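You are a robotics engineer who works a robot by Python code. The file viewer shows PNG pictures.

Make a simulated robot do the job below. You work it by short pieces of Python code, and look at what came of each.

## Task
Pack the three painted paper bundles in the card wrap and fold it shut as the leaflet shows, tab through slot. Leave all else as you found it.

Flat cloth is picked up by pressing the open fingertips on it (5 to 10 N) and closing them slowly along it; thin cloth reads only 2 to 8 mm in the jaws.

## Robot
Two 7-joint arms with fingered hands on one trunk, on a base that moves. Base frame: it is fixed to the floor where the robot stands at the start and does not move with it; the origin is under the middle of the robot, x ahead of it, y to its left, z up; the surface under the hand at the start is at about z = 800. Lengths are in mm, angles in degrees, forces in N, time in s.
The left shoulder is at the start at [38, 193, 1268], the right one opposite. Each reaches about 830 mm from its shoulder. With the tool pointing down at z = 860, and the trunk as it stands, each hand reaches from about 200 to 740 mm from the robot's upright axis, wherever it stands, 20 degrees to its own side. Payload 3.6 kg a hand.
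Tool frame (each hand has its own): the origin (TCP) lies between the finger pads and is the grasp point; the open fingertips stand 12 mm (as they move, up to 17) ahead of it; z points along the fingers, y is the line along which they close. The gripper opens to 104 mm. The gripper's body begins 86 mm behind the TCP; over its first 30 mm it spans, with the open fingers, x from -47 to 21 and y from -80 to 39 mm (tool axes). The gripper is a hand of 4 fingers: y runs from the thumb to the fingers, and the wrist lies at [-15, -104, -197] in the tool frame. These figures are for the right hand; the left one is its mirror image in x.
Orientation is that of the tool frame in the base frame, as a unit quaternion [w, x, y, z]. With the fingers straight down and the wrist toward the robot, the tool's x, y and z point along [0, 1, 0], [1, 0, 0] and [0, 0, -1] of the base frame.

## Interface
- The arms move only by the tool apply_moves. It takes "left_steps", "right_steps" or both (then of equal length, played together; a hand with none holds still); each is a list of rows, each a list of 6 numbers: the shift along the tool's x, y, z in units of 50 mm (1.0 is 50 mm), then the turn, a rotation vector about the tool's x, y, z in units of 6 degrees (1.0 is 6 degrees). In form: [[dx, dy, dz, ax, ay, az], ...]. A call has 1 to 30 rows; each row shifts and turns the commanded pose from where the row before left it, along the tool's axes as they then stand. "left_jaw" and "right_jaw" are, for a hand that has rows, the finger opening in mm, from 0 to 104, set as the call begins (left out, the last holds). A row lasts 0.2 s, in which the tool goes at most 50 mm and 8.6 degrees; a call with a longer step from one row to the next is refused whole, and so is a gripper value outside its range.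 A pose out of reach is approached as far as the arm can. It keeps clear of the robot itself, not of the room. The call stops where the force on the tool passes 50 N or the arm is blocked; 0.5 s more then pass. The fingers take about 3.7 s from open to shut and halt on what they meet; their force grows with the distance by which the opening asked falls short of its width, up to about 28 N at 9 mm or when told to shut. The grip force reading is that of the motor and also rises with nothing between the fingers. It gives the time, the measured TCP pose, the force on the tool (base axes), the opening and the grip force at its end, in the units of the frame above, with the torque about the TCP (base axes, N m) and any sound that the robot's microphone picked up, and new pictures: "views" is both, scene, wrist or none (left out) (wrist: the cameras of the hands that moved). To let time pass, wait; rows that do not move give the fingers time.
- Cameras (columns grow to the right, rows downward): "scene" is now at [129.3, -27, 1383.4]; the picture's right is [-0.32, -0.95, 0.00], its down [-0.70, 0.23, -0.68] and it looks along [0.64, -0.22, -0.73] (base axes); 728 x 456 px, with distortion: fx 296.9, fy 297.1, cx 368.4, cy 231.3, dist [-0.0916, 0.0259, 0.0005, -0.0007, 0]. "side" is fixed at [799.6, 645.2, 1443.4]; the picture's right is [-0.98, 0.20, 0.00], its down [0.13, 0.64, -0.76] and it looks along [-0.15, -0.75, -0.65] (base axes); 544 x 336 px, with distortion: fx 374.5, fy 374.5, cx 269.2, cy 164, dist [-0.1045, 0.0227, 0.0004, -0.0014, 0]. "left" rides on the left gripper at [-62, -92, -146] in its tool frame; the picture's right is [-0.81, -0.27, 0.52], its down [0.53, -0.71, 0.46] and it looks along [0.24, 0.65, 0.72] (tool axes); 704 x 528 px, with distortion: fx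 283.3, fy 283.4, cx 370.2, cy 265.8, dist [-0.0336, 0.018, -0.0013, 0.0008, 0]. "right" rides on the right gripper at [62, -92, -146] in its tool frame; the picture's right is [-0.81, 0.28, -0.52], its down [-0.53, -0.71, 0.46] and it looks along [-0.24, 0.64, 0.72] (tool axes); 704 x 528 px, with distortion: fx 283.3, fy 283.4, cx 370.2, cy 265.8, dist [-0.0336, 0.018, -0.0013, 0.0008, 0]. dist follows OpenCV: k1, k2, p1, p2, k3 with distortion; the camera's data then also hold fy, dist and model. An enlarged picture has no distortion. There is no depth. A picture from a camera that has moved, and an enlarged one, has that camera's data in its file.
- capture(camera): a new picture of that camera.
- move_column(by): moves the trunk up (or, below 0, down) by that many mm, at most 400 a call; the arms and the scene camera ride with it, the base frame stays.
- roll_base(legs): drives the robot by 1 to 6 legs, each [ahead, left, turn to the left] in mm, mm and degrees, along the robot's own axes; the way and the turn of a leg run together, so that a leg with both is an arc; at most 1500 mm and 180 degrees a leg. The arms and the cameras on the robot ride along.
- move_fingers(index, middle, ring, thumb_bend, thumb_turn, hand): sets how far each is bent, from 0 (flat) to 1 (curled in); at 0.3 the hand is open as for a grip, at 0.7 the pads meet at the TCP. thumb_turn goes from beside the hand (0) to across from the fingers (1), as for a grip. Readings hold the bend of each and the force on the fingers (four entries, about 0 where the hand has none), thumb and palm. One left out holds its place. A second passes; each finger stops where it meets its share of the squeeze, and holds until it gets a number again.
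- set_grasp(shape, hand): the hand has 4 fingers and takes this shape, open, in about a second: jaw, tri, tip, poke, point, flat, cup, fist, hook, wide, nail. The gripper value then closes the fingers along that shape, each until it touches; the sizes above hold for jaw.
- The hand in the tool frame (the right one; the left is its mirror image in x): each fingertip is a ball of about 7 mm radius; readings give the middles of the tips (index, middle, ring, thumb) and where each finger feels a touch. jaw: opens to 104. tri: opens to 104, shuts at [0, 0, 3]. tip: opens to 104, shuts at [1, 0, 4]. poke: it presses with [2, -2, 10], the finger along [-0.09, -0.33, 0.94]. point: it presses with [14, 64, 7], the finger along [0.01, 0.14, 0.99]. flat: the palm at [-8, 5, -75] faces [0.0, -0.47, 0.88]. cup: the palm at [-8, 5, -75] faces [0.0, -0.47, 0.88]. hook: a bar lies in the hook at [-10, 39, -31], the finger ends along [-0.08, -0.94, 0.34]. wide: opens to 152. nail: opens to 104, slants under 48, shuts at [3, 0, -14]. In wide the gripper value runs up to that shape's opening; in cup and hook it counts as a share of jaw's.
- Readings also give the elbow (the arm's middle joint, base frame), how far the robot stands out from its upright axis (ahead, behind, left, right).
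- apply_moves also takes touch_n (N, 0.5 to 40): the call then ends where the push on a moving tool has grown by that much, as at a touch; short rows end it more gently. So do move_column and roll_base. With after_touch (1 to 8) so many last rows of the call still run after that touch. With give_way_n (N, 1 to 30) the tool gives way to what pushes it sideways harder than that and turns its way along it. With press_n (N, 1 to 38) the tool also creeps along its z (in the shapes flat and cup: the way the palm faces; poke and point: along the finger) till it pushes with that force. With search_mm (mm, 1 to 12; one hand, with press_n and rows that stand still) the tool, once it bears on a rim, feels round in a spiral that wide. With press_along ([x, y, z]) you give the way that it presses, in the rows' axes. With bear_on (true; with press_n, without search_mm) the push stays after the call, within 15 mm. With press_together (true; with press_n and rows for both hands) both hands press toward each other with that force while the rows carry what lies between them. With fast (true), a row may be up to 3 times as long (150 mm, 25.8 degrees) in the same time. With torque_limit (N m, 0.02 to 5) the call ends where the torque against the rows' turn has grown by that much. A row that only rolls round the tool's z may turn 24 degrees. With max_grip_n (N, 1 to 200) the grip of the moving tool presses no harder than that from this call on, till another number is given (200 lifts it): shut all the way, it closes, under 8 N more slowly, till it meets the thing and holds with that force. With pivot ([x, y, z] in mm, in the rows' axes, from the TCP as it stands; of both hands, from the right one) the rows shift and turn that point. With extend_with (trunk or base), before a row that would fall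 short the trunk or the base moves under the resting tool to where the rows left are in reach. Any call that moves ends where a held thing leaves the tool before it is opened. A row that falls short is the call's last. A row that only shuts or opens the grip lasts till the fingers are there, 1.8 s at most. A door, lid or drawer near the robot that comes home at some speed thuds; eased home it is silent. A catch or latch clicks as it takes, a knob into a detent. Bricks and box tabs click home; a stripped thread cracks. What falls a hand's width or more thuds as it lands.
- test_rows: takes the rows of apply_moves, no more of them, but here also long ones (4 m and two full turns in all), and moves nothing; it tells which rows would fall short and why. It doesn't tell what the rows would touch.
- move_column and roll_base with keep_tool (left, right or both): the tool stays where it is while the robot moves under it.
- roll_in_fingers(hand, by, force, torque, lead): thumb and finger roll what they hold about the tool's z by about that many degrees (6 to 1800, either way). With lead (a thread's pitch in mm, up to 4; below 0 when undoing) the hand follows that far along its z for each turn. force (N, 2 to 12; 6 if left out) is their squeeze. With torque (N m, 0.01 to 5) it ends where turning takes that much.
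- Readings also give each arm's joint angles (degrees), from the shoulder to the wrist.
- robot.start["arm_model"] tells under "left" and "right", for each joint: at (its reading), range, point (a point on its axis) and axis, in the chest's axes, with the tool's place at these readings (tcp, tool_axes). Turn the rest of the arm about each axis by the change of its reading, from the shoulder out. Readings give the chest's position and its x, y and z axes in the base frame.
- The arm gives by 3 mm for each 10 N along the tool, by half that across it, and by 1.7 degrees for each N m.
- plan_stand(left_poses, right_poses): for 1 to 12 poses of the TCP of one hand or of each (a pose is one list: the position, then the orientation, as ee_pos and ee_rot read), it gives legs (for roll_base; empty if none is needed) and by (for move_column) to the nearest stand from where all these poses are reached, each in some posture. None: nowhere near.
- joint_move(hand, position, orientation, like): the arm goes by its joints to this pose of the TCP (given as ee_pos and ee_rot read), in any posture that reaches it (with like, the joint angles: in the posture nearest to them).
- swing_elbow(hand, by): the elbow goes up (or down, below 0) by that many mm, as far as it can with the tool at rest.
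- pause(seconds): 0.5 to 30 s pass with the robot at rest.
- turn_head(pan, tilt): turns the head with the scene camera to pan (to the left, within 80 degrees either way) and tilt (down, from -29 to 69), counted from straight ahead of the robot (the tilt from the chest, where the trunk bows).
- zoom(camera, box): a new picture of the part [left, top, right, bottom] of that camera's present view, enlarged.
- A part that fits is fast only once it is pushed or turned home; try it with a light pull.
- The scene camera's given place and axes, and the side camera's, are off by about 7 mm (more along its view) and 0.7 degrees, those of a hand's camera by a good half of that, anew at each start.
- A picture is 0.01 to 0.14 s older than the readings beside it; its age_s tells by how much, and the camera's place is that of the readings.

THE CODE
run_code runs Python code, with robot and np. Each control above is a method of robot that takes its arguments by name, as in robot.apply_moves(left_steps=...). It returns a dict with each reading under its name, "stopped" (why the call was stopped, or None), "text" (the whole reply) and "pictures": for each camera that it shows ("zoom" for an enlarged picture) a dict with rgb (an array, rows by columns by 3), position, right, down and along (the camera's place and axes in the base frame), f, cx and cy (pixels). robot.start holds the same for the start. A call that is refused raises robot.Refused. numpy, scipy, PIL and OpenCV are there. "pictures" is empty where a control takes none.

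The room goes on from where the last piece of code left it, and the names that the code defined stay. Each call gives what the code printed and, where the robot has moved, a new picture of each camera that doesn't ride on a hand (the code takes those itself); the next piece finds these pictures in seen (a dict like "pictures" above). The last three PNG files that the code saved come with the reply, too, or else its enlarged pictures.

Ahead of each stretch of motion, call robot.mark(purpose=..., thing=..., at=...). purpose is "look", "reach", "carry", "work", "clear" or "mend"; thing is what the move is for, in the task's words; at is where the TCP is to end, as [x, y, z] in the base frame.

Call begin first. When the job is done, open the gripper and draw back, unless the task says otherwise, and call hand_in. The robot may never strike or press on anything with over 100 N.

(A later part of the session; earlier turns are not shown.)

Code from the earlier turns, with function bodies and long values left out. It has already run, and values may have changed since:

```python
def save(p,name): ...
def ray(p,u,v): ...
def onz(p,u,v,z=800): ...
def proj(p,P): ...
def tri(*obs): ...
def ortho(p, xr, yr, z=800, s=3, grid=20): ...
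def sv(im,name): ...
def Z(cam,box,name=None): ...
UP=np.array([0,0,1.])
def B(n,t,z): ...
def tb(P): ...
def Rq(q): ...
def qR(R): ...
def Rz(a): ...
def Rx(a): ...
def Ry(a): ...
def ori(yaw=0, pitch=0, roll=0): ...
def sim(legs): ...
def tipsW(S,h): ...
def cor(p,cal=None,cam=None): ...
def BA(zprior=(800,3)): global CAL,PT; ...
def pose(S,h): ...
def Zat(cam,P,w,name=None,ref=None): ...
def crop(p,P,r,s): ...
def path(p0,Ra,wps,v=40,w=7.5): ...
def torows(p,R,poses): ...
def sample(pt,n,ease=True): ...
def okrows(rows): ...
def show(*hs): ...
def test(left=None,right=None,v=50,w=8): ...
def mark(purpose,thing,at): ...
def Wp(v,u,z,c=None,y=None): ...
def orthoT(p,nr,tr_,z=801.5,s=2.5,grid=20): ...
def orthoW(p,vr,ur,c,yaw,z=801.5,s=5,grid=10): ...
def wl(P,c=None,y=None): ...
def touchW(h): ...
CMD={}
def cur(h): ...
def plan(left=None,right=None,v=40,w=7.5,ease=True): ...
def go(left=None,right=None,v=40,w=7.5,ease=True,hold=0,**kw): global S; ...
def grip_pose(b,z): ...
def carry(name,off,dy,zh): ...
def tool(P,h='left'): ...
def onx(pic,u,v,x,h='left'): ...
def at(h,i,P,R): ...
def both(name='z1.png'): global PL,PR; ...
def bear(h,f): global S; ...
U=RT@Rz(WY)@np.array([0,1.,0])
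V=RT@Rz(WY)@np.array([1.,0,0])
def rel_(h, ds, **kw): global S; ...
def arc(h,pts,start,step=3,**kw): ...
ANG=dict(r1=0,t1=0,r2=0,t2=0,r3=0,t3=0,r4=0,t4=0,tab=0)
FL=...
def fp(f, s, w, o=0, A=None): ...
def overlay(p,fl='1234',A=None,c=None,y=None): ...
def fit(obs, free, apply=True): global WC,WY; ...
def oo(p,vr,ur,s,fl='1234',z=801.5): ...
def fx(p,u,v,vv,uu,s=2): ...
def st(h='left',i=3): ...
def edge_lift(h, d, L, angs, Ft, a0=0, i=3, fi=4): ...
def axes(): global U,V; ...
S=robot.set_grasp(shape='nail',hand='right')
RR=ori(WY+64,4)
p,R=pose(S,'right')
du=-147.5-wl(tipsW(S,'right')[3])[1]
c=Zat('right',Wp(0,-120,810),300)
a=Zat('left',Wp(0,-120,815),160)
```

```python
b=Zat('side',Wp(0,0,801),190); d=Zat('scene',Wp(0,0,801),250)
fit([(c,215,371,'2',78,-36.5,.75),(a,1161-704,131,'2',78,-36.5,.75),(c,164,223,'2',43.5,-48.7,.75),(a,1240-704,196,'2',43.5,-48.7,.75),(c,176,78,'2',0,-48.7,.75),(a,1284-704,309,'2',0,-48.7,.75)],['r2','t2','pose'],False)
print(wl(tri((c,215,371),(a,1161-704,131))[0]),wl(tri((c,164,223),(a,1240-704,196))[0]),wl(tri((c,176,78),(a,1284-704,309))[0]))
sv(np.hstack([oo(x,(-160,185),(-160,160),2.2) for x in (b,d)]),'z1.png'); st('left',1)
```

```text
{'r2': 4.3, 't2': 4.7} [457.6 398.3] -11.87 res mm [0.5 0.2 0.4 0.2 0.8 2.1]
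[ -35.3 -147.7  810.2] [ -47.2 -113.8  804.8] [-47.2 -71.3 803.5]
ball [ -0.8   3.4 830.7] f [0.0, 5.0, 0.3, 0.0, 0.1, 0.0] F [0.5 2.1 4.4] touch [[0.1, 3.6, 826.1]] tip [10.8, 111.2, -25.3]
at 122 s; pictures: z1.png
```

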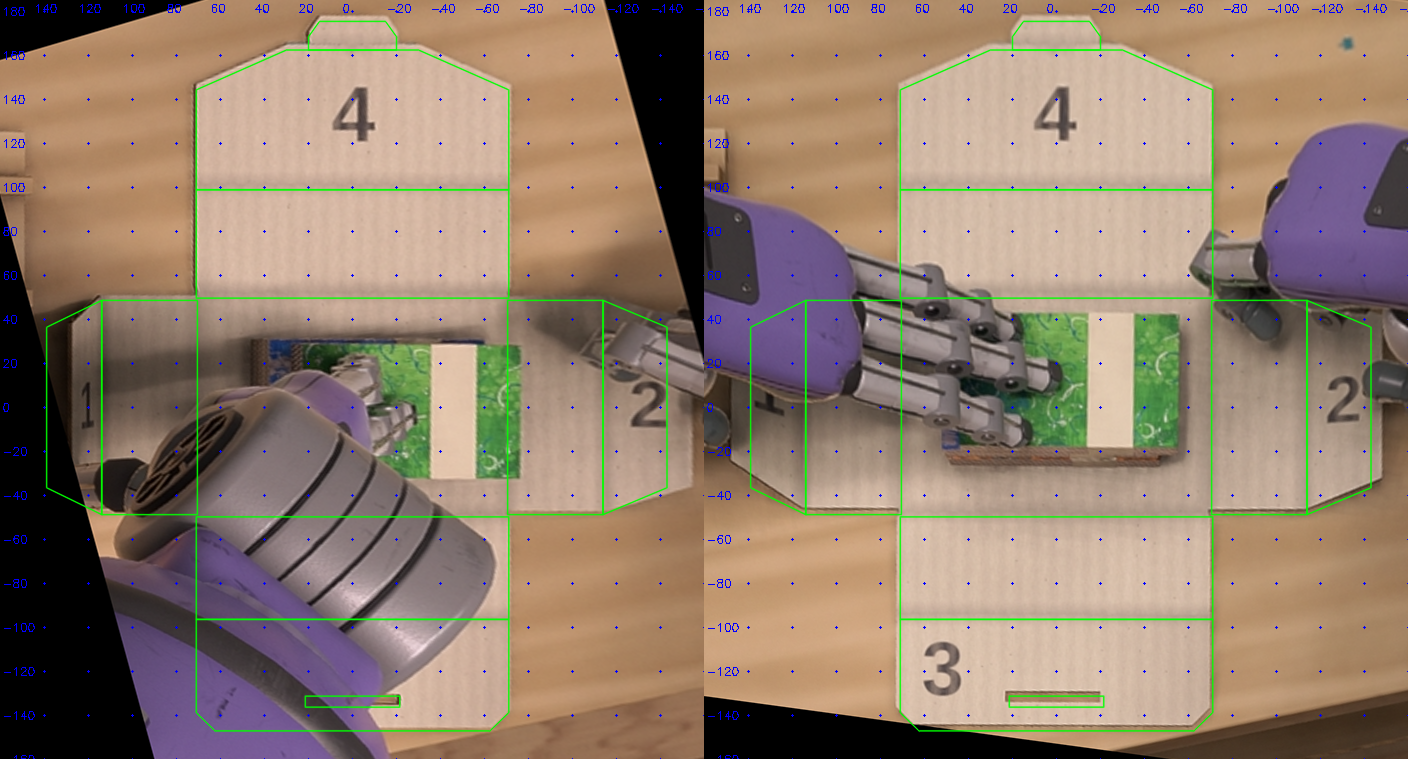

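```python
WC=tb(Wp(2.3,0.5,0))[:2]; WY=-11.8; axes(); ANG.update(r2=3,t2=7)
p,R=pose(S,'left'); CMD.pop('left',None)
mark('mend','green paper bundle',p+U*8+UP*40)
rel_('left',[U*3,U*3,U*2+UP*1,UP*8,UP*14,UP*14,UP*8])
S=robot.move_fingers(index=.36,middle=.36,ring=.36,hand='left')
print(S['left_fingertips'],S['left_bend'])
RL=ori(WY-90+3,-2,-3)
go(left=[(Wp(-6,70,852),RL)],right=[at('right',3,Wp(-3,-156,826),RR),at('right',3,Wp(-3,-160,809.5),RR)],v=6,w=2)
print(S['left_fingertips'],S['left_bend']); print(wl(tipsW(S,'left'))); st('right')
both()
```

```text
[[-5.8, 67.0, -0.3], [11.6, 66.6, 5.4], [27.6, 66.2, -0.1], [-1.2, -27.9, -15.0]] [0.25, 0.25, 0.25, 0.43, 1.0]
[[-6.8, 50.2, 2.8], [11.5, 50.7, 4.5], [26.6, 51.6, 0.3], [-1.2, -27.9, -15.0]] [0.36, 0.36, 0.36, 0.43, 1.0]
[[-10.5  18.  847.2]
 [  7.6  18.6 844.5]
 [ 23.   18.4 847.8]
 [ -8.2  95.8 867.1]]
ball [  -2.7 -159.5  808.1] f [0.1, 0.0, 0.0, 0.1, 0.0, 0.0] F [ 0.2 -0.4  0.1] touch [] tip [2.1, -27.6, -14.8]
at 128 s; pictures: scene, side, z1.png
```

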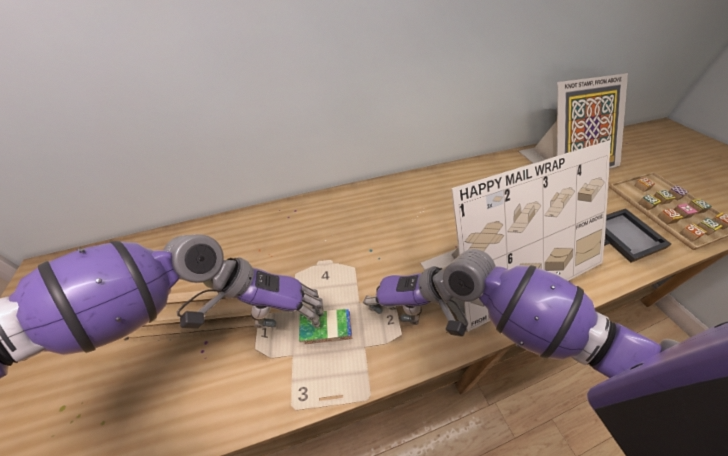

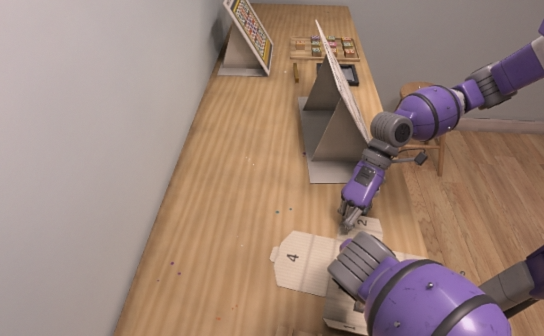

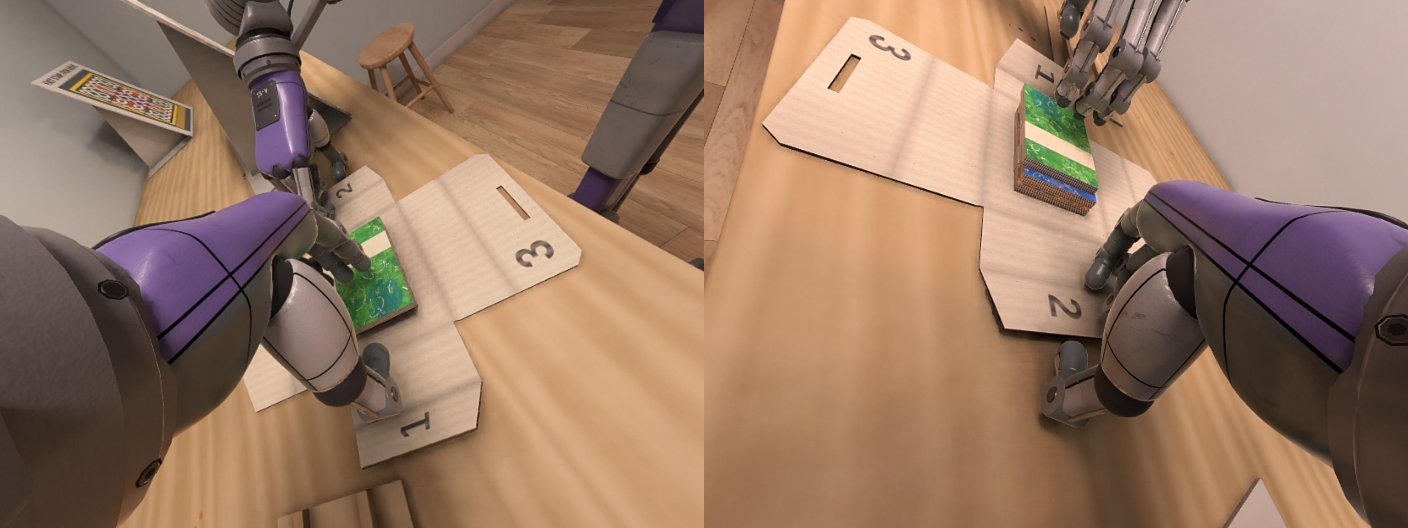

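```python
mark('work','card wrap',at('left',1,Wp(3,18,833),RL)[0])
RL=ori(WY-90+3,-2,1)
go(left=[at('left',1,Wp(3,18,834.5),RL)],v=6)
bear('left',14); st('left',1)
mark('work','flap 2 of the card wrap',at('right',3,Wp(-3,-108,841),RR)[0])
c=Zat('right',Wp(0,-130,810),300); a=Zat('left',Wp(0,-130,815),160)
sv(np.hstack([overlay(c),overlay(a)]),'z1.png')
rel_('right',[U*2]*4)
st('right'); st('left',1)
c=Zat('right',Wp(0,-130,810),300); a=Zat('left',Wp(0,-130,815),160)
sv(np.hstack([overlay(c),overlay(a)]),'z2.png')
```

```text
ball [  0.7  15.4 833.6] f [0.0, 13.5, 0.0, 0.1, 0.1, 0.1] F [-1.6  0.8 13.9] touch [[-3.2, 14.6, 824.7]] tip [10.9, 50.2, 3.2] 
ball [  -3.3 -154.4  810.5] f [0.0, 0.1, 0.1, 0.1, 3.8, 0.1] F [-0.5 -3.7  0.2] touch [[-3.7, -148.4, 808.1]] tip [1.4, -28.2, -15.0] 
ball [  2.   14.1 833.2] f [0.0, 12.7, 0.0, 0.0, 0.0, 0.0] F [-1.1  2.7 12.3] touch [[-1.4, 13.2, 824.7]] tip [10.7, 52.1, 2.8]
at 131 s; pictures: scene, side, z1.png, z2.png
```

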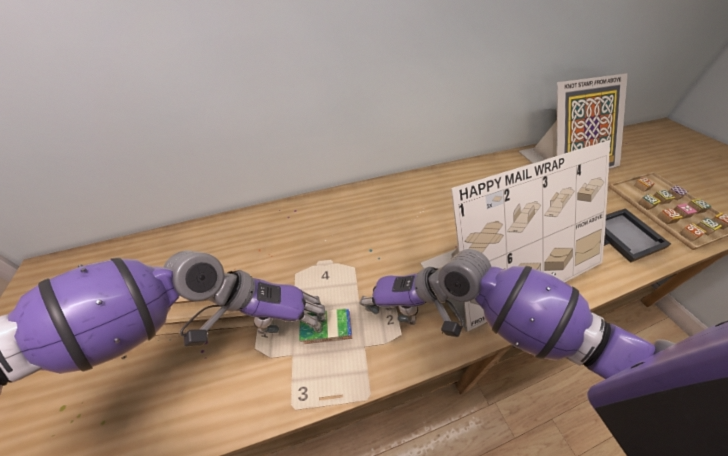

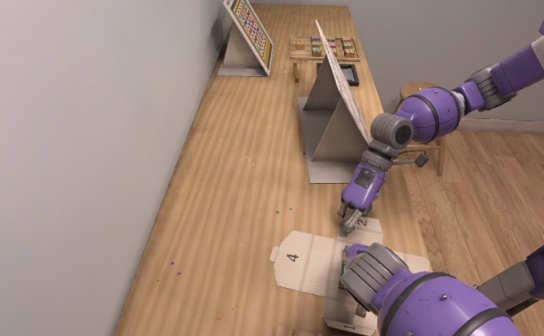

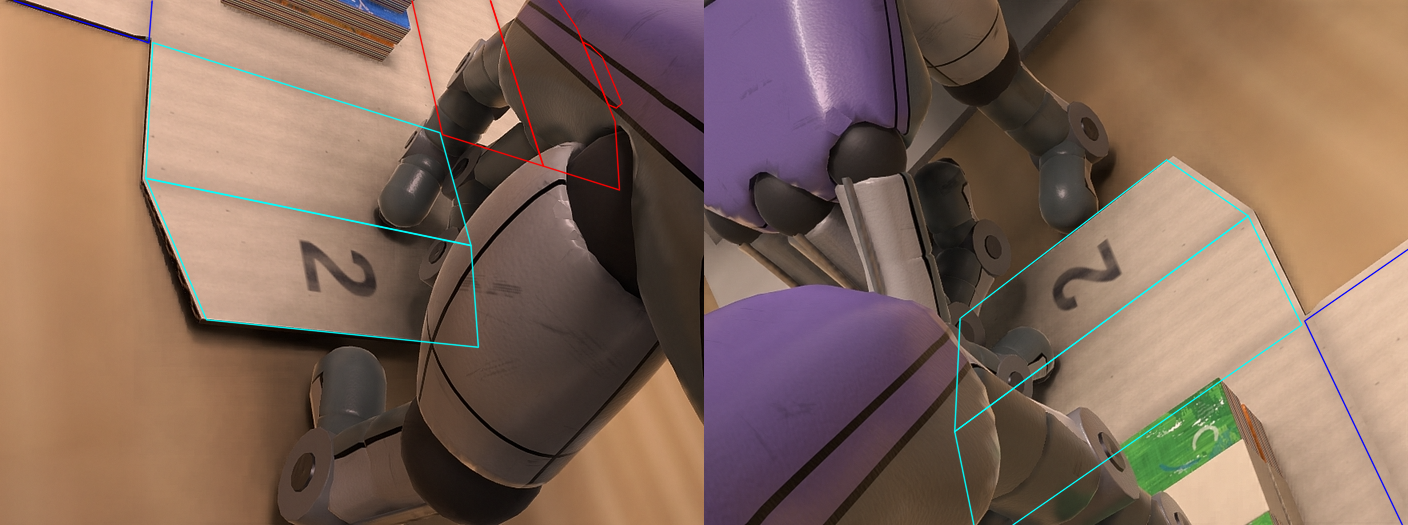

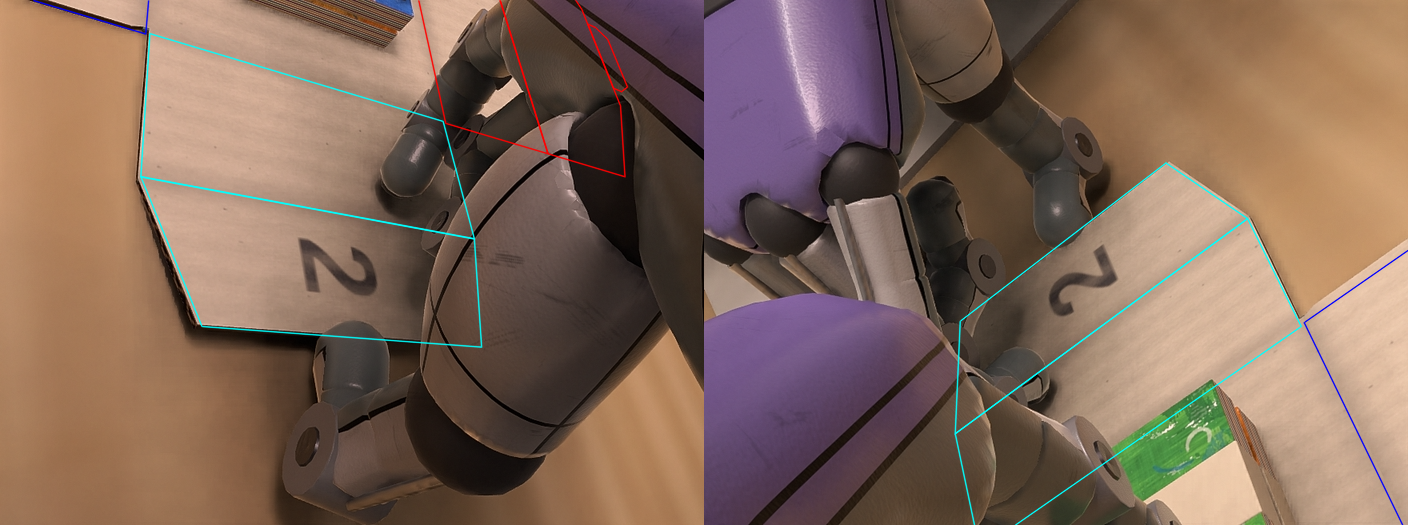

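```python
edge_lift('right',-U,34.5,[24,37,50,63],6.5,a0=13)
st('left',1)
c=Zat('right',Wp(0,-120,810),300); a=Zat('left',Wp(0,-120,815),160)
sv(np.hstack([overlay(c),overlay(a)]),'z1.png')
```

```text
24 -1.9 ball [  -3.8 -154.   815. ] f [0.0, 0.0, 0.0, 0.0, 5.7, 0.0] F [-0.2 -6.2  1.3] touch [[-3.5, -148.5, 810.9]] tip [1.0, -29.2, -16.0] 
37 -0.6 ball [  -3.3 -150.8  822.5] f [0.0, 0.0, 0.0, 0.0, 7.6, 0.1] F [ 0.  -7.4  2.4] touch [[-3.3, -144.6, 818.5]] tip [1.0, -29.2, -16.0] 
50 0.8 ball [  -3.4 -145.2  826.2] f [0.0, 0.1, 0.0, 0.0, 14.8, 0.0] F [ 0.7 -8.   5.6] touch [[-5.3, -139.2, 820.9]] tip [1.7, -28.3, -15.1] 
63 1.5 ball [  -3.4 -137.7  833.1] f [0.0, 0.0, 0.0, 0.1, 3.0, 0.1] F [ 1.6 -3.2  1.5] touch [[-3.7, -130.9, 831.9]] tip [3.7, -27.7, -15.8] 
ball [  1.1  14.3 834.4] f [2.5, 10.4, 0.0, 0.0, 0.1, 0.1] F [-0.3  0.6 13. ] touch [[-18.1, 8.2, 827.0], [-3.1, 13.6, 826.6]] tip [10.4, 50.1, 2.7]
at 135 s; pictures: scene, side, z1.png
```

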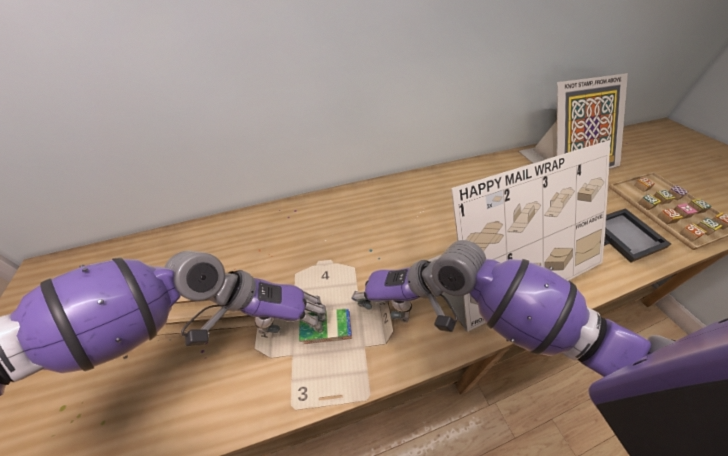

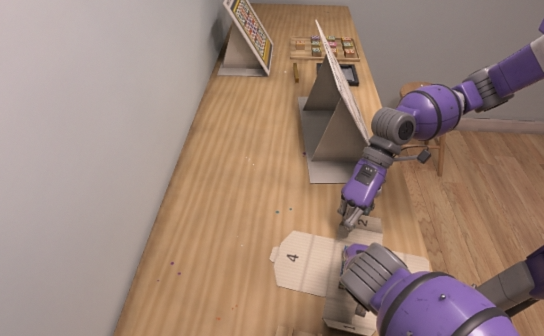

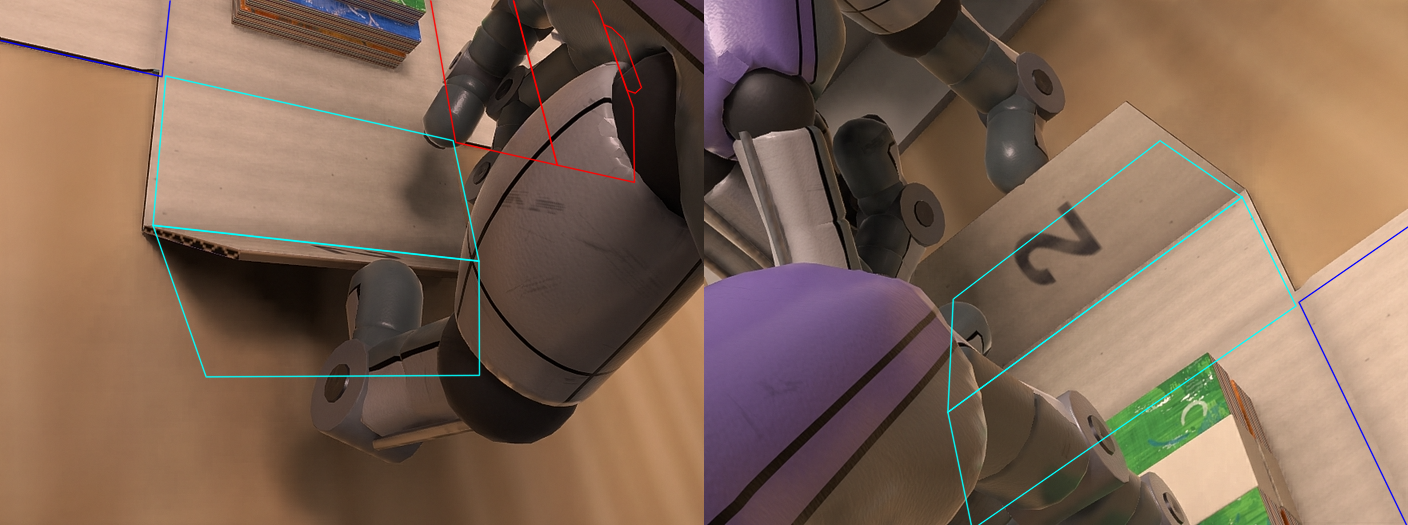

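```python
arc('right',[(-3,-128,833),(-3,-118,831),(-3,-111,828)],(-3,-137.7,833.1),step=4)
st('right')
c=Zat('right',Wp(0,-110,810),300); a=Zat('left',Wp(0,-110,815),160); d=Zat('scene',Wp(0,-110,815),122)
sv(np.hstack([overlay(c),overlay(a)]),'z1.png'); sv(overlay(d),'z2.png')
```

```text
ball [  -2.7 -111.2  826.6] f [0.1, 0.0, 0.1, 0.0, 1.8, 0.0] F [-0.3 -1.9 -0.2] touch [[-6.4, -104.0, 819.6]] tip [1.7, -27.5, -15.7]
at 136 s; pictures: scene, side, z1.png, z2.png
```

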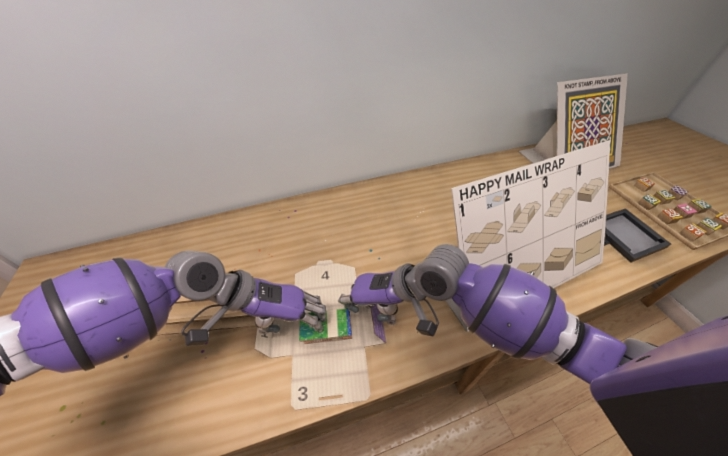

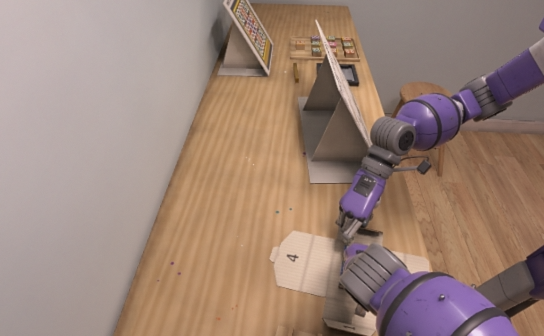

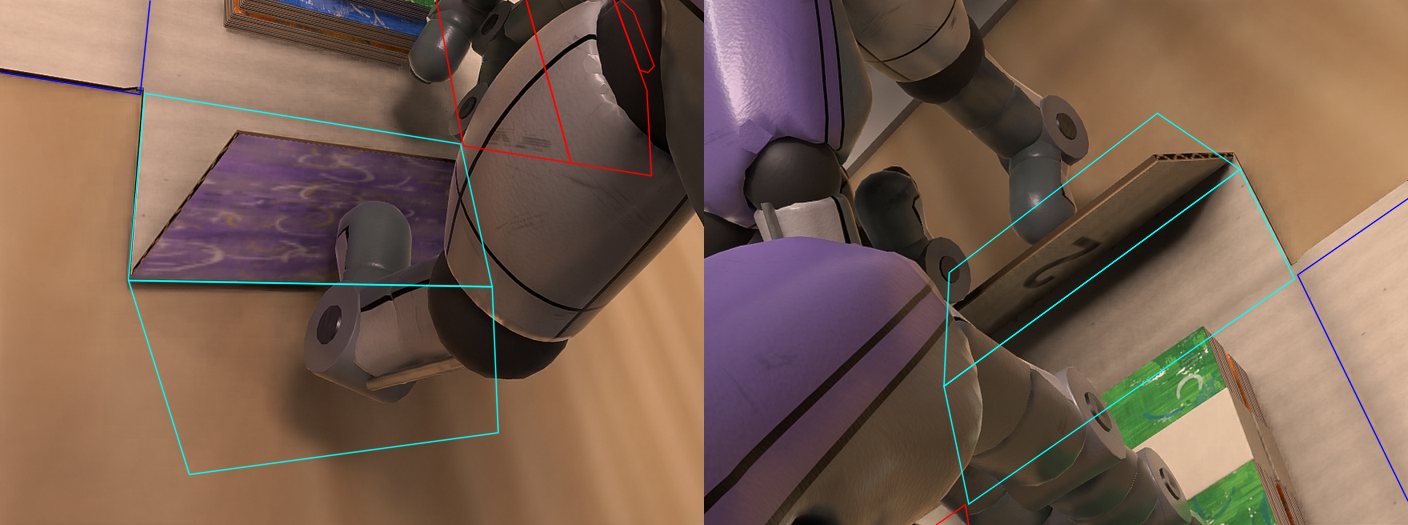

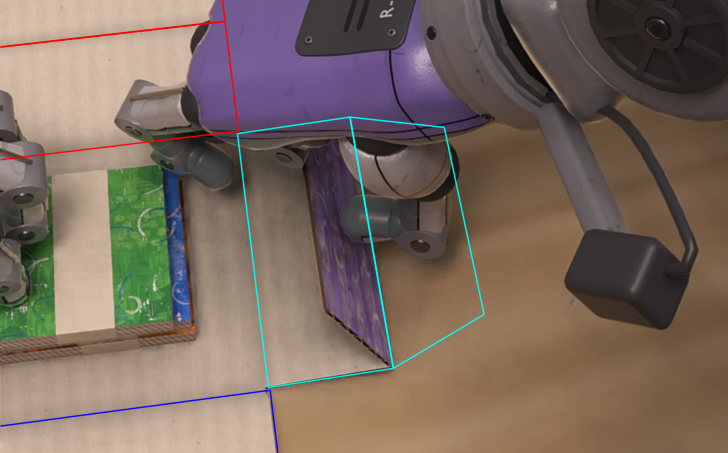

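```python
ANG['t2']=110
fit([(c,238,133,'2',78,-36.5,-.75),(a,1156-704,155,'2',78,-36.5,-.75),(c,132,275,'2',43.5,-48.7,0),(a,1234-704,154,'2',43.5,-48.7,0),(d,326,313,'2',78,-36.5,0)],['r2','t2'])
def spheres(h,P=None,R=None,tips=None):
    if P is None: P,R=pose(S,h)
    m=np.array([1,1,1.]) if h=='right' else np.array([-1,1,1.])
    tp=np.array(S[h+'_fingertips'] if tips is None else tips)*m; L=[]
    def cap(a,b,r1,r2,nm,n=4):
        for t in np.linspace(0,1,n): L.append((np.array(a)*(1-t)+np.array(b)*t,r1*(1-t)+r2*t,nm))
    for i,(mc,l1,l2) in enumerate([((12,28,-73),40,43),((-11,33,-68),44,45),((-33,28,-73),40,45)]):
        mc=np.array(mc,float); d=tp[i]-mc; D=np.linalg.norm(d); l2e=l2*(0.86+0.14*min(1,D/(l1+l2)))
        a=np.clip((l1*l1-l2e*l2e+D*D)/(2*D),-l1,l1); hh=np.sqrt(l1*l1-a*a); nrm=np.array([0,d[2],-d[1]])/np.hypot(d[1],d[2])
        pip=mc+d/D*a+nrm*hh; e=tp[i]-pip; dip=pip+e*.6+np.array([0,e[2],-e[1]])/np.hypot(e[1],e[2])*hh*.25
        cap(mc,pip,11,9,'f%d'%i); cap(pip,dip,9,7.5,'f%d'%i,3); cap(dip,tp[i],7.5,7,'f%dtip'%i,3)
        cap(mc+[-(mc[0]+11)*.15,-6,-6],np.array([-15+(mc[0]+11)*.7,-28,-125]),16,22,'palm',5)
    ip=np.array([0,tp[3][1]-21.5,tp[3][2]-6]) if tp[3][2]<-9 and tp[3][1]>-50 else tp[3]+[0,-2,-22]
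    cap((0,-47,-56),ip,11,9,'thumb'); cap(ip,tp[3],9,7,'thumbtip',3); cap((0,-49,-76),(-3,-48,-105),17,21,'thenar',3)
    L+= [(np.array([-15,-62,-148.]),36,'housing'),(np.array([-15,-104,-197.]),50,'wrist'),(np.array([64,-98,-153.]),20,'camera')]
    return np.array([P+R@(c*m) for c,_,_ in L]),np.array([r for _,r,_ in L]),[n for _,_,n in L]
def gap(l=None,r=None,lt=None,rt=None):
    A,ra,na=spheres('left',*(l[:2] if l else (None,None)),lt); Bb,rb,nb=spheres('right',*(r[:2] if r else (None,None)),rt)
    D=np.linalg.norm(A[:,None]-Bb[None],axis=2)-ra[:,None]-rb[None]; i,j=np.unravel_index(D.argmin(),D.shape)
    return round(float(D[i,j]),1),na[i],nb[j]
print('now',gap())
for yaw in (15,25,35):
  for u in (-5,10):
    print(yaw,u,[gap(r=at('right',3,Wp(v,u,z),ori(WY+yaw,pt))) for v,z,pt in [(-156,808,4),(-125,852,4),(-116,856,4),(-116,856,14)]])
for yaw in (30,40,50):
    print(yaw,[gap(r=at('right',0,Wp(v,5,z),ori(WY+yaw,-3))) for v,z in [(184,808),(160,820),(126,868)]])
```

```text
{'r2': 6.7, 't2': 122.7} [458.1 399.3] -11.8 res mm [1.3 2.1 0.1 1.9 2.2]
now (26.4, 'f1', 'f0')
15 -5 [(48.0, 'f0', 'f0'), (9.2, 'f0', 'f0'), (0.5, 'f0', 'f0'), (7.0, 'f0', 'f0')]
15 10 [(52.0, 'f0', 'f0'), (10.6, 'f0', 'f0'), (1.3, 'f0', 'f0'), (3.4, 'f0', 'f0')]
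25 -5 [(56.5, 'f0', 'f0'), (15.3, 'f0', 'f0'), (5.6, 'f0', 'f0'), (8.7, 'f0', 'f0')]
25 10 [(57.4, 'f0', 'f2'), (20.2, 'palm', 'f0'), (11.1, 'palm', 'f0'), (8.5, 'palm', 'f0')]
35 -5 [(57.5, 'f0', 'f2'), (25.7, 'f0', 'f0'), (16.3, 'palm', 'f0'), (14.9, 'palm', 'f0')]
35 10 [(55.4, 'f0', 'f2'), (22.8, 'f0', 'f2'), (14.7, 'f0', 'f2'), (17.8, 'palm', 'f0')]
30 [(28.8, 'palm', 'camera'), (28.8, 'palm', 'camera'), (42.0, 'f2', 'thumb')]
40 [(47.0, 'palm', 'camera'), (46.1, 'palm', 'camera'), (55.0, 'f2', 'thumb')]
50 [(67.4, 'f2', 'camera'), (65.8, 'palm', 'camera'), (67.8, 'f2', 'thumbtip')]
at 136 s; pictures: none, as the robot has not moved
```

```python
CMD.pop('right',None)
R3=ori(WY+35,4)
w_=[at('right',3,Wp(-4,-122,843),RR)+(10,),at('right',3,Wp(-20,-130,858),RR)+(15,),at('right',3,Wp(-120,-75,858),ori(WY+48,4)),at('right',3,Wp(-157,3,826),R3),at('right',3,Wp(-157,5,813),R3)+(8,)]
test(right=w_); print([gap(r=x) for x in w_])
mark('reach','flap 3 of the card wrap',w_[-1][0])
go(right=w_,v=28)
show('right'); st('right'); st('left',1)
both()
```

```text
every row is in reach
right fingertips at the last pose, as now bent (base frame): [[463.0, 349.0, 816.0], [432.0, 335.0, 847.0], [430.0, 318.0, 855.0], [409.0, 344.0, 813.0]]
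[(32.8, 'f1', 'f0'), (37.9, 'f1', 'f0'), (40.8, 'f0', 'f0'), (55.7, 'f0', 'f2'), (56.4, 'f0', 'f2')]
t 139.9 stopped None []
right tcp [332.6 449.  801.1] y [0.92, 0.39, 0.07] z [0.06, 0.04, -1.0] F [ 0.5 -0.3 -0.1] w 40.4 g 0.0 ff [0.0, 0.0, 0.0, 0.0, 0.0, 0.0]
  tips [[356.2, 460.3, 817.5], [329.7, 437.0, 847.9], [332.6, 422.0, 855.3], [305.7, 439.3, 814.8]] q [2.0, 15.4, -45.9, 121.6, -17.6, -62.9, 27.2] elb [ 31.5 174.9 967. ]
ball [-157.3    8.   814.8] f [0.0, 0.0, 0.0, 0.0, 0.0, 0.0] F [ 0.5 -0.2 -0.1] touch [] tip [1.7, -27.5, -15.7] 
ball [  0.6  14.7 835. ] f [5.3, 8.4, 0.0, 0.0, 0.0, 0.0] F [-0.5  0.4 14. ] touch [[-18.8, 6.2, 827.0], [-3.0, 13.2, 826.7]] tip [9.7, 49.5, 2.0]
at 140 s; pictures: scene, side, z1.png
```

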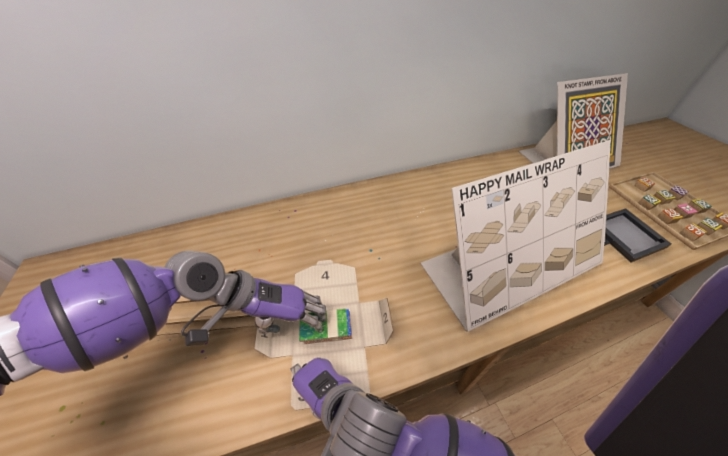

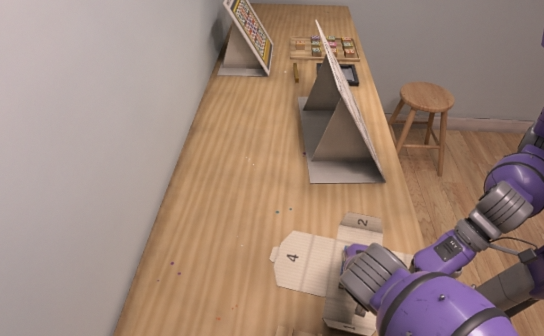

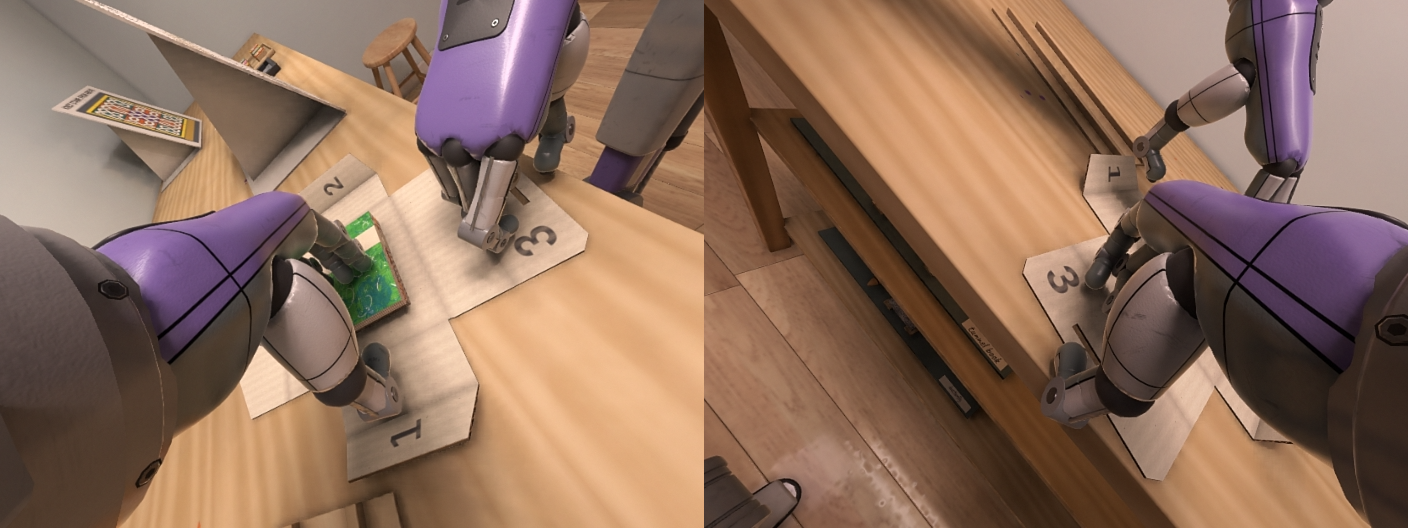

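```python
def edge_lift(h,d,L,angs,Ft,a0=0,i=3,fi=4,ch=.75,cv=.4,g=.4):
    a=a0
    for b in angs:
        f=S[h+'_finger forces'][fi]
        dr=0 if a==0 else float(np.clip((f-Ft)*g,-2,1.))
        ph=np.radians(np.linspace(a,b,3))
        P=[(L+dr*k/2)*(d*np.cos(x)+UP*np.sin(x))-Ft*(ch*np.cos(x)*d+cv*np.sin(x)*UP) for k,x in enumerate(ph)]
        rel_(h,list(np.diff(P,axis=0)))
        print(b,round(dr,1),end=' '); st(h,i); a=b
        if S[h+'_finger forces'][fi]<0.4 or S['stopped']: break
go(right=[at('right',3,Wp(-157,5,802),R3)],v=2,touch_n=2,ease=False)
st('right')
p,R=pose(S,'right'); dv=-148.5-wl(tipsW(S,'right')[3])[0]; print(dv)
mark('work','flap 3 of the card wrap',at('right',3,Wp(-116,5,856),R3)[0])
go(right=[(p+V*dv,R)],v=2,press_n=2.5,press_along=[float(x) for x in R.T@(-UP)])
st('right')
if (Rz(-WY)@tb(S['right_contact_force']))[0]<-4.5:
    edge_lift('right',-V,50.7,[10,20,30,41,52,64,76],7.5)
c=Zat('right',Wp(-120,20,820),300); a=Zat('left',Wp(-120,10,820),250); b=Zat('side',Wp(0,0,801),190)
sv(np.hstack([overlay(c),overlay(a)]),'z1.png'); sv(overlay(b),'z2.png')
```

```text
ball [-157.7    6.7  808. ] f [0.0, 0.1, 0.0, 0.1, 0.0, 0.0] F [-1.  -0.4  0.6] touch [] tip [1.7, -27.5, -15.7] stopped in row 5 (right hand): the force on the tool changed by as much as was asked; the commanded pose now lies on the row's line, as far along as the tool got
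9.17113639054648
ball [-154.6    7.8  808.9] f [0.1, 0.0, 0.1, 0.0, 7.6, 0.0] F [-5.9 -0.2  3.7] touch [[-150.3, 7.0, 800.8]] tip [3.2, -29.0, -15.3] 
10 0 ball [-152.4    7.1  814.3] f [0.0, 0.0, 0.1, 0.0, 6.9, 0.0] F [-6.8  0.1 -0.3] touch [[-145.6, 9.0, 806.5]] tip [3.2, -29.0, -15.3] 
20 -0.2 ball [-149.5    7.9  823.3] f [0.0, 0.1, 0.0, 0.0, 7.7, 0.0] F [-7.4 -0.   1.4] touch [[-143.0, 9.2, 815.5]] tip [2.6, -27.5, -15.0] 
30 0.1 ball [-145.7    9.5  831.7] f [0.1, 0.0, 0.0, 0.0, 7.7, 0.0] F [-7.6 -2.2  1.2] touch [[-139.9, 10.9, 825.2]] tip [4.3, -27.2, -15.3] 
41 0.1 ball [-145.5   10.1  837.3] f [0.0, 0.0, 0.0, 0.0, 8.7, 0.0] F [-7.8 -1.8  0.5] touch [[-137.3, 12.1, 829.3]] tip [6.1, -29.4, -15.0] 
52 0.5 ball [-136.2    9.1  846.4] f [0.1, 0.1, 0.0, 0.0, 6.1, 0.0] F [-7.1 -0.7  1.3] touch [[-129.9, 10.1, 838.1]] tip [5.0, -28.0, -15.6] 
64 -0.6 ball [-122.2    6.2  852.4] f [0.0, 0.0, 0.0, 0.0, 0.1, 0.0] F [0.4 0.4 0.2] touch [] tip [2.2, -26.9, -16.5]
at 148 s; pictures: scene, side, z1.png, z2.png
```

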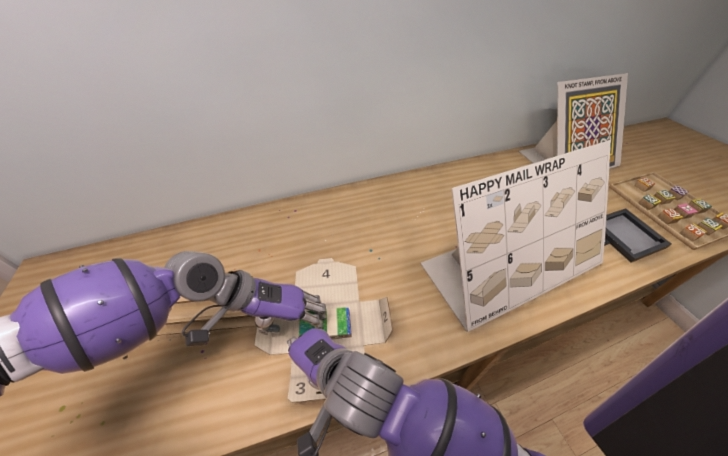

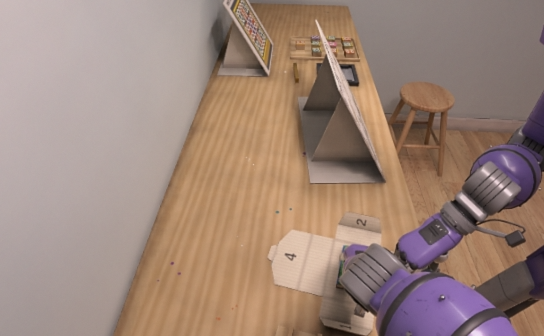

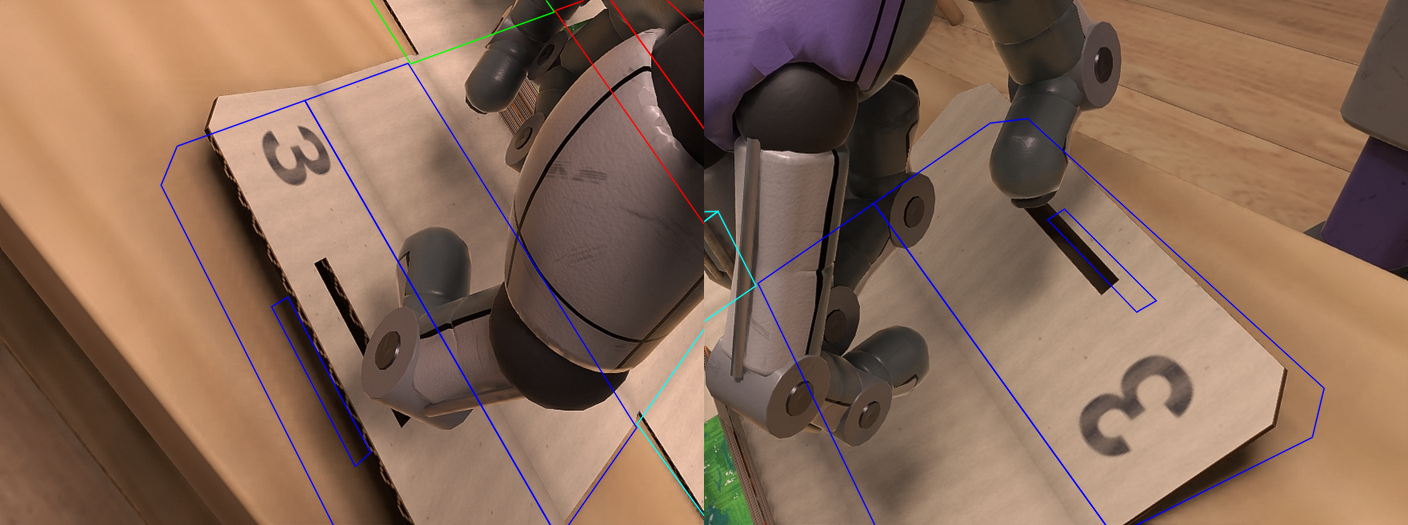

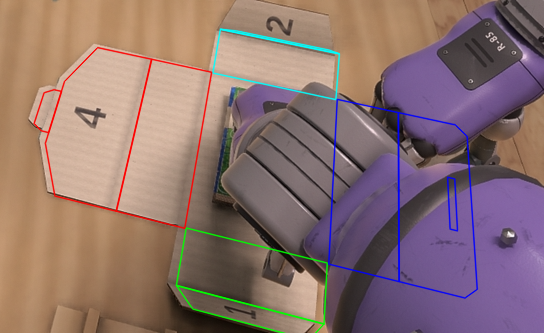

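```python
ANG.update(r2=0,t2=48,t3=20)
fit([(c,218,96,'3',89,71,.75),(c,209,131,'3',97.3,62.5,.75),(a,1286-704,370,'3',97.3,62.5,.75),(a,1274-704,425,'3',89,71,.75),(a,1102-704,294,'3',81.5,21.5,.75),(c,314,263,'3',86.5,21.5,.75),(c,641,412,'3',0,-70.5,.75),(c,417,55,'3',0,70.5,.75),
     (b,93,44,'4',94.7,-71,.75),(b,46,192,'4',94.7,71,.75),(b,175,227,'4',0,70.5,.75),(b,329,14,'2',78,-36.5,.75)],['r3','t3','t2','pose']); axes()
st('left',1)
RL=ori(WY-90+3,-2,4); Lh=at('left',0,Wp(21,30,834),RL)
R3=ori(WY+15,6)
sw=[(0,22),(8,38),(25,52),(50,60),(75,66),(92,74),(102,82)]
w_=[at('right',3,Wp(*fp('3',46.6+38,-45,-8.3,dict(r3=r,t3=t))),R3) for r,t in sw]
for x,(r,t) in zip(w_,sw): print(fp('3',46.6+38,-45,-8.3,dict(r3=r,t3=t)),fp('3',97.3,0,0,dict(r3=r,t3=t)),gap(Lh,x))
pre=[at('right',3,Wp(-155,-15,845),ori(WY+25,4)),at('right',3,Wp(-158,-45,811),R3)]
test(right=pre+w_); print(tb(Wp(-158,-45,811)))
```

```text
{'r3': 3.5, 't3': 16.0, 't2': 55.7} [463.  399.2] -12.62 res mm [0.6 0.5 1.  0.9 1.1 0.5 0.6 0.5 0.5 0.8 1.8 1.9]
ball [ -2.   13.8 832.7] f [5.0, 9.0, 0.1, 0.1, 0.0, 0.0] F [ 1.6  0.3 15.5] touch [[-20.4, 5.9, 825.2], [-5.4, 12.4, 824.8]] tip [10.8, 49.7, 2.1] 
[-134.6  -45.   807.3] [-143.3    0.   819.7] (75.3, 'f0', 'f0')
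[-128.2  -45.   828.8] [-131.1    0.   843.7] (67.2, 'f0', 'f0')
[-108.6  -45.   855.6] [-103.3    0.   869.8] (53.5, 'f0', 'f0')
[-74.5 -45.  875. ] [-62.3   0.  884.1] (41.8, 'f1', 'f0')
[-37.5 -45.  876.1] [-22.4   0.  877.7] (27.1, 'f1', 'f0')
[-13.2 -45.  864.6] [  1.1   0.  859.6] (29.0, 'f1', 'f0')
[ -1.5 -45.  852. ] [ 10.6   0.  842.8] (31.8, 'f1', 'f0')
every row is in reach
right fingertips at the last pose, as now bent (base frame): [[582.0, 214.0, 854.0], [546.0, 212.0, 884.0], [539.0, 197.0, 891.0], [529.0, 227.0, 850.0]]
[299.  389.8 811. ]
at 148 s; pictures: scene, side
```

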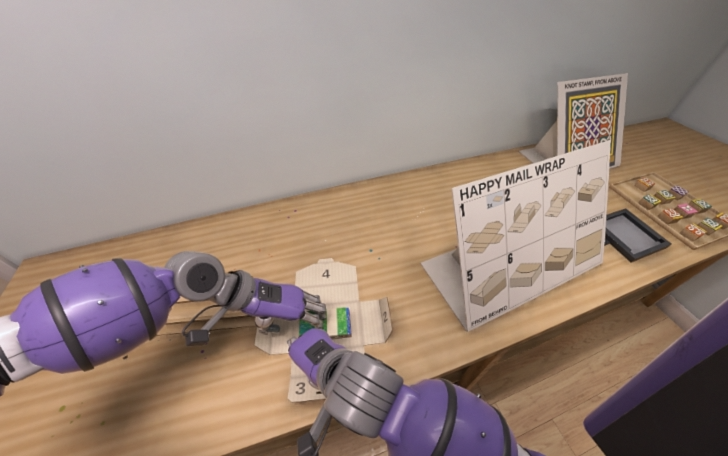

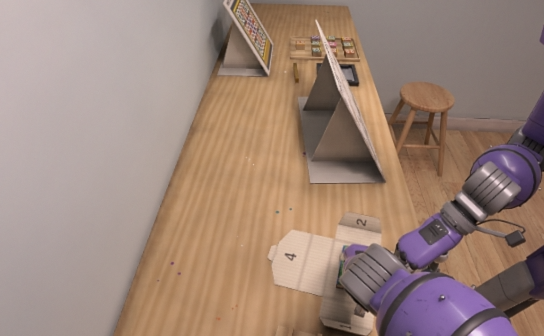

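```python
CMD.clear()
p,R=pose(S,'left')
mark('reach','flap 3 of the card wrap',pre[-1][0])
go(left=[(p+UP*13,R,5),(Lh[0]+UP*13,RL,8),(Lh[0]+UP*7,RL,4)],right=pre,v=12)
CMD.clear(); print(wl(tipsW(S,'left')))
bear('left',12); st('left',0); st('right')
both()
```

```text
[[ 18.6  35.1 832.1]
 [ 33.5  36.  834. ]
 [ 49.2  34.6 836.6]
 [ 16.8 111.7 855.1]]
ball [ 19.1  33.3 834.1] f [11.5, 0.0, 0.1, 0.0, 0.1, 0.0] F [-1.4  2.4 11.8] touch [[16.6, 29.7, 826.9]] tip [-4.3, 50.0, 2.1] 
ball [-161.1  -44.3  809.5] f [0.2, 0.0, 0.0, 0.1, 0.0, 0.0] F [-0.4 -0.3 -0.5] touch [] tip [2.2, -28.1, -15.5]
at 152 s; pictures: scene, side, z1.png
```

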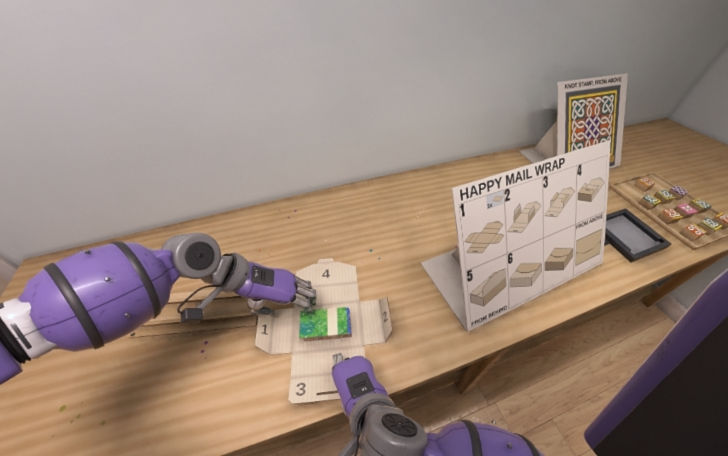

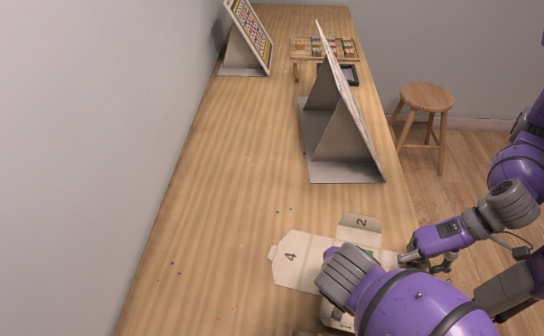

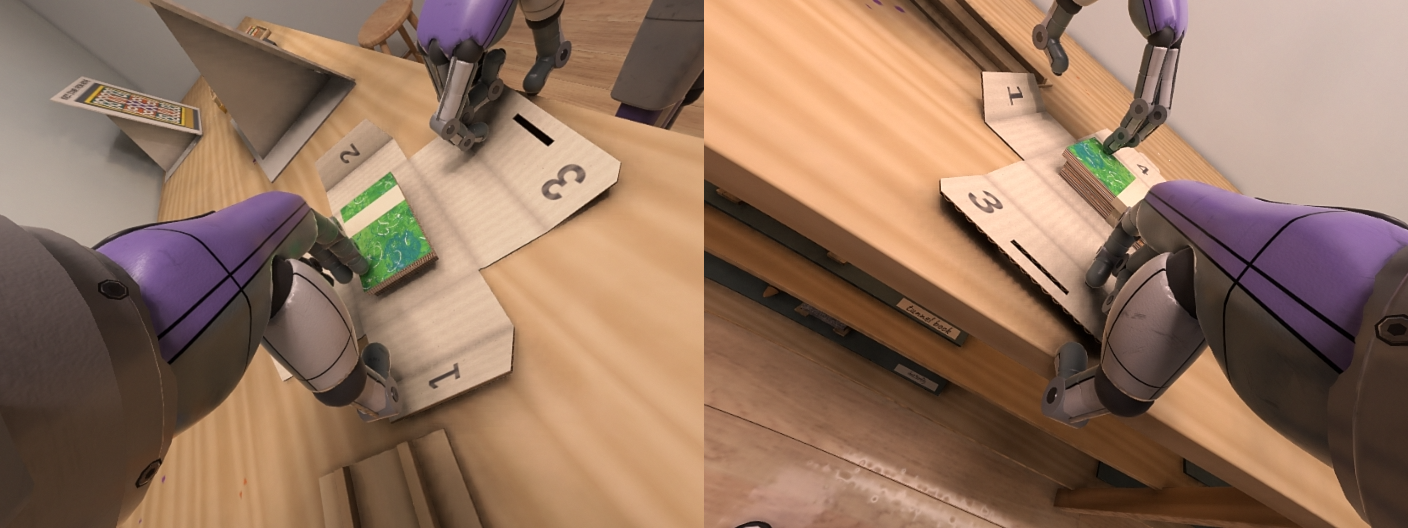

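```python
def sp(f,r,t,d,w,o=-8.0): return fp(f,FL[f][3][0]+d,w,o,{'r'+f:r,'t'+f:t,'tab':0})
mark('work','flap 3 of the card wrap',at('right',3,Wp(-12,-45,853),R3)[0])
b0=wl(tipsW(S,'right')[3])
arc('right',[(-142,-45,810),sp('3',8,40,40,-45),sp('3',20,52,37,-45)],b0,step=6)
st('right')
arc('right',[sp('3',35,58,34,-45),sp('3',50,63,32,-45)],sp('3',20,52,37,-45),step=6)
st('right'); st('left',0)
ANG.update(r3=50,t3=63)
c=Zat('right',Wp(-80,20,850),400); a=Zat('left',Wp(-80,0,840),400); b=Zat('side',Wp(0,0,801),190)
sv(np.hstack([overlay(c),overlay(a)]),'z1.png'); sv(overlay(b),'z2.png')
```

```text
ball [-113.4  -44.1  849.1] f [0.0, 0.1, 0.0, 0.1, 1.7, 0.0] F [-1.5  0.1 -0.8] touch [[-106.9, -45.1, 851.2]] tip [2.2, -28.1, -15.5] 
ball [-74.2 -43.6 870.1] f [0.0, 0.0, 0.0, 0.0, 1.5, 0.1] F [-0.8  0.2  1. ] touch [[-66.2, -43.9, 861.4]] tip [3.2, -28.1, -16.2] 
ball [ 19.6  33.3 834.1] f [11.5, 0.0, 0.1, 0.0, 0.1, 0.0] F [-1.   2.8 11.1] touch [[17.2, 30.0, 827.4]] tip [-4.3, 50.0, 2.1]
at 157 s; pictures: scene, side, z1.png, z2.png
```

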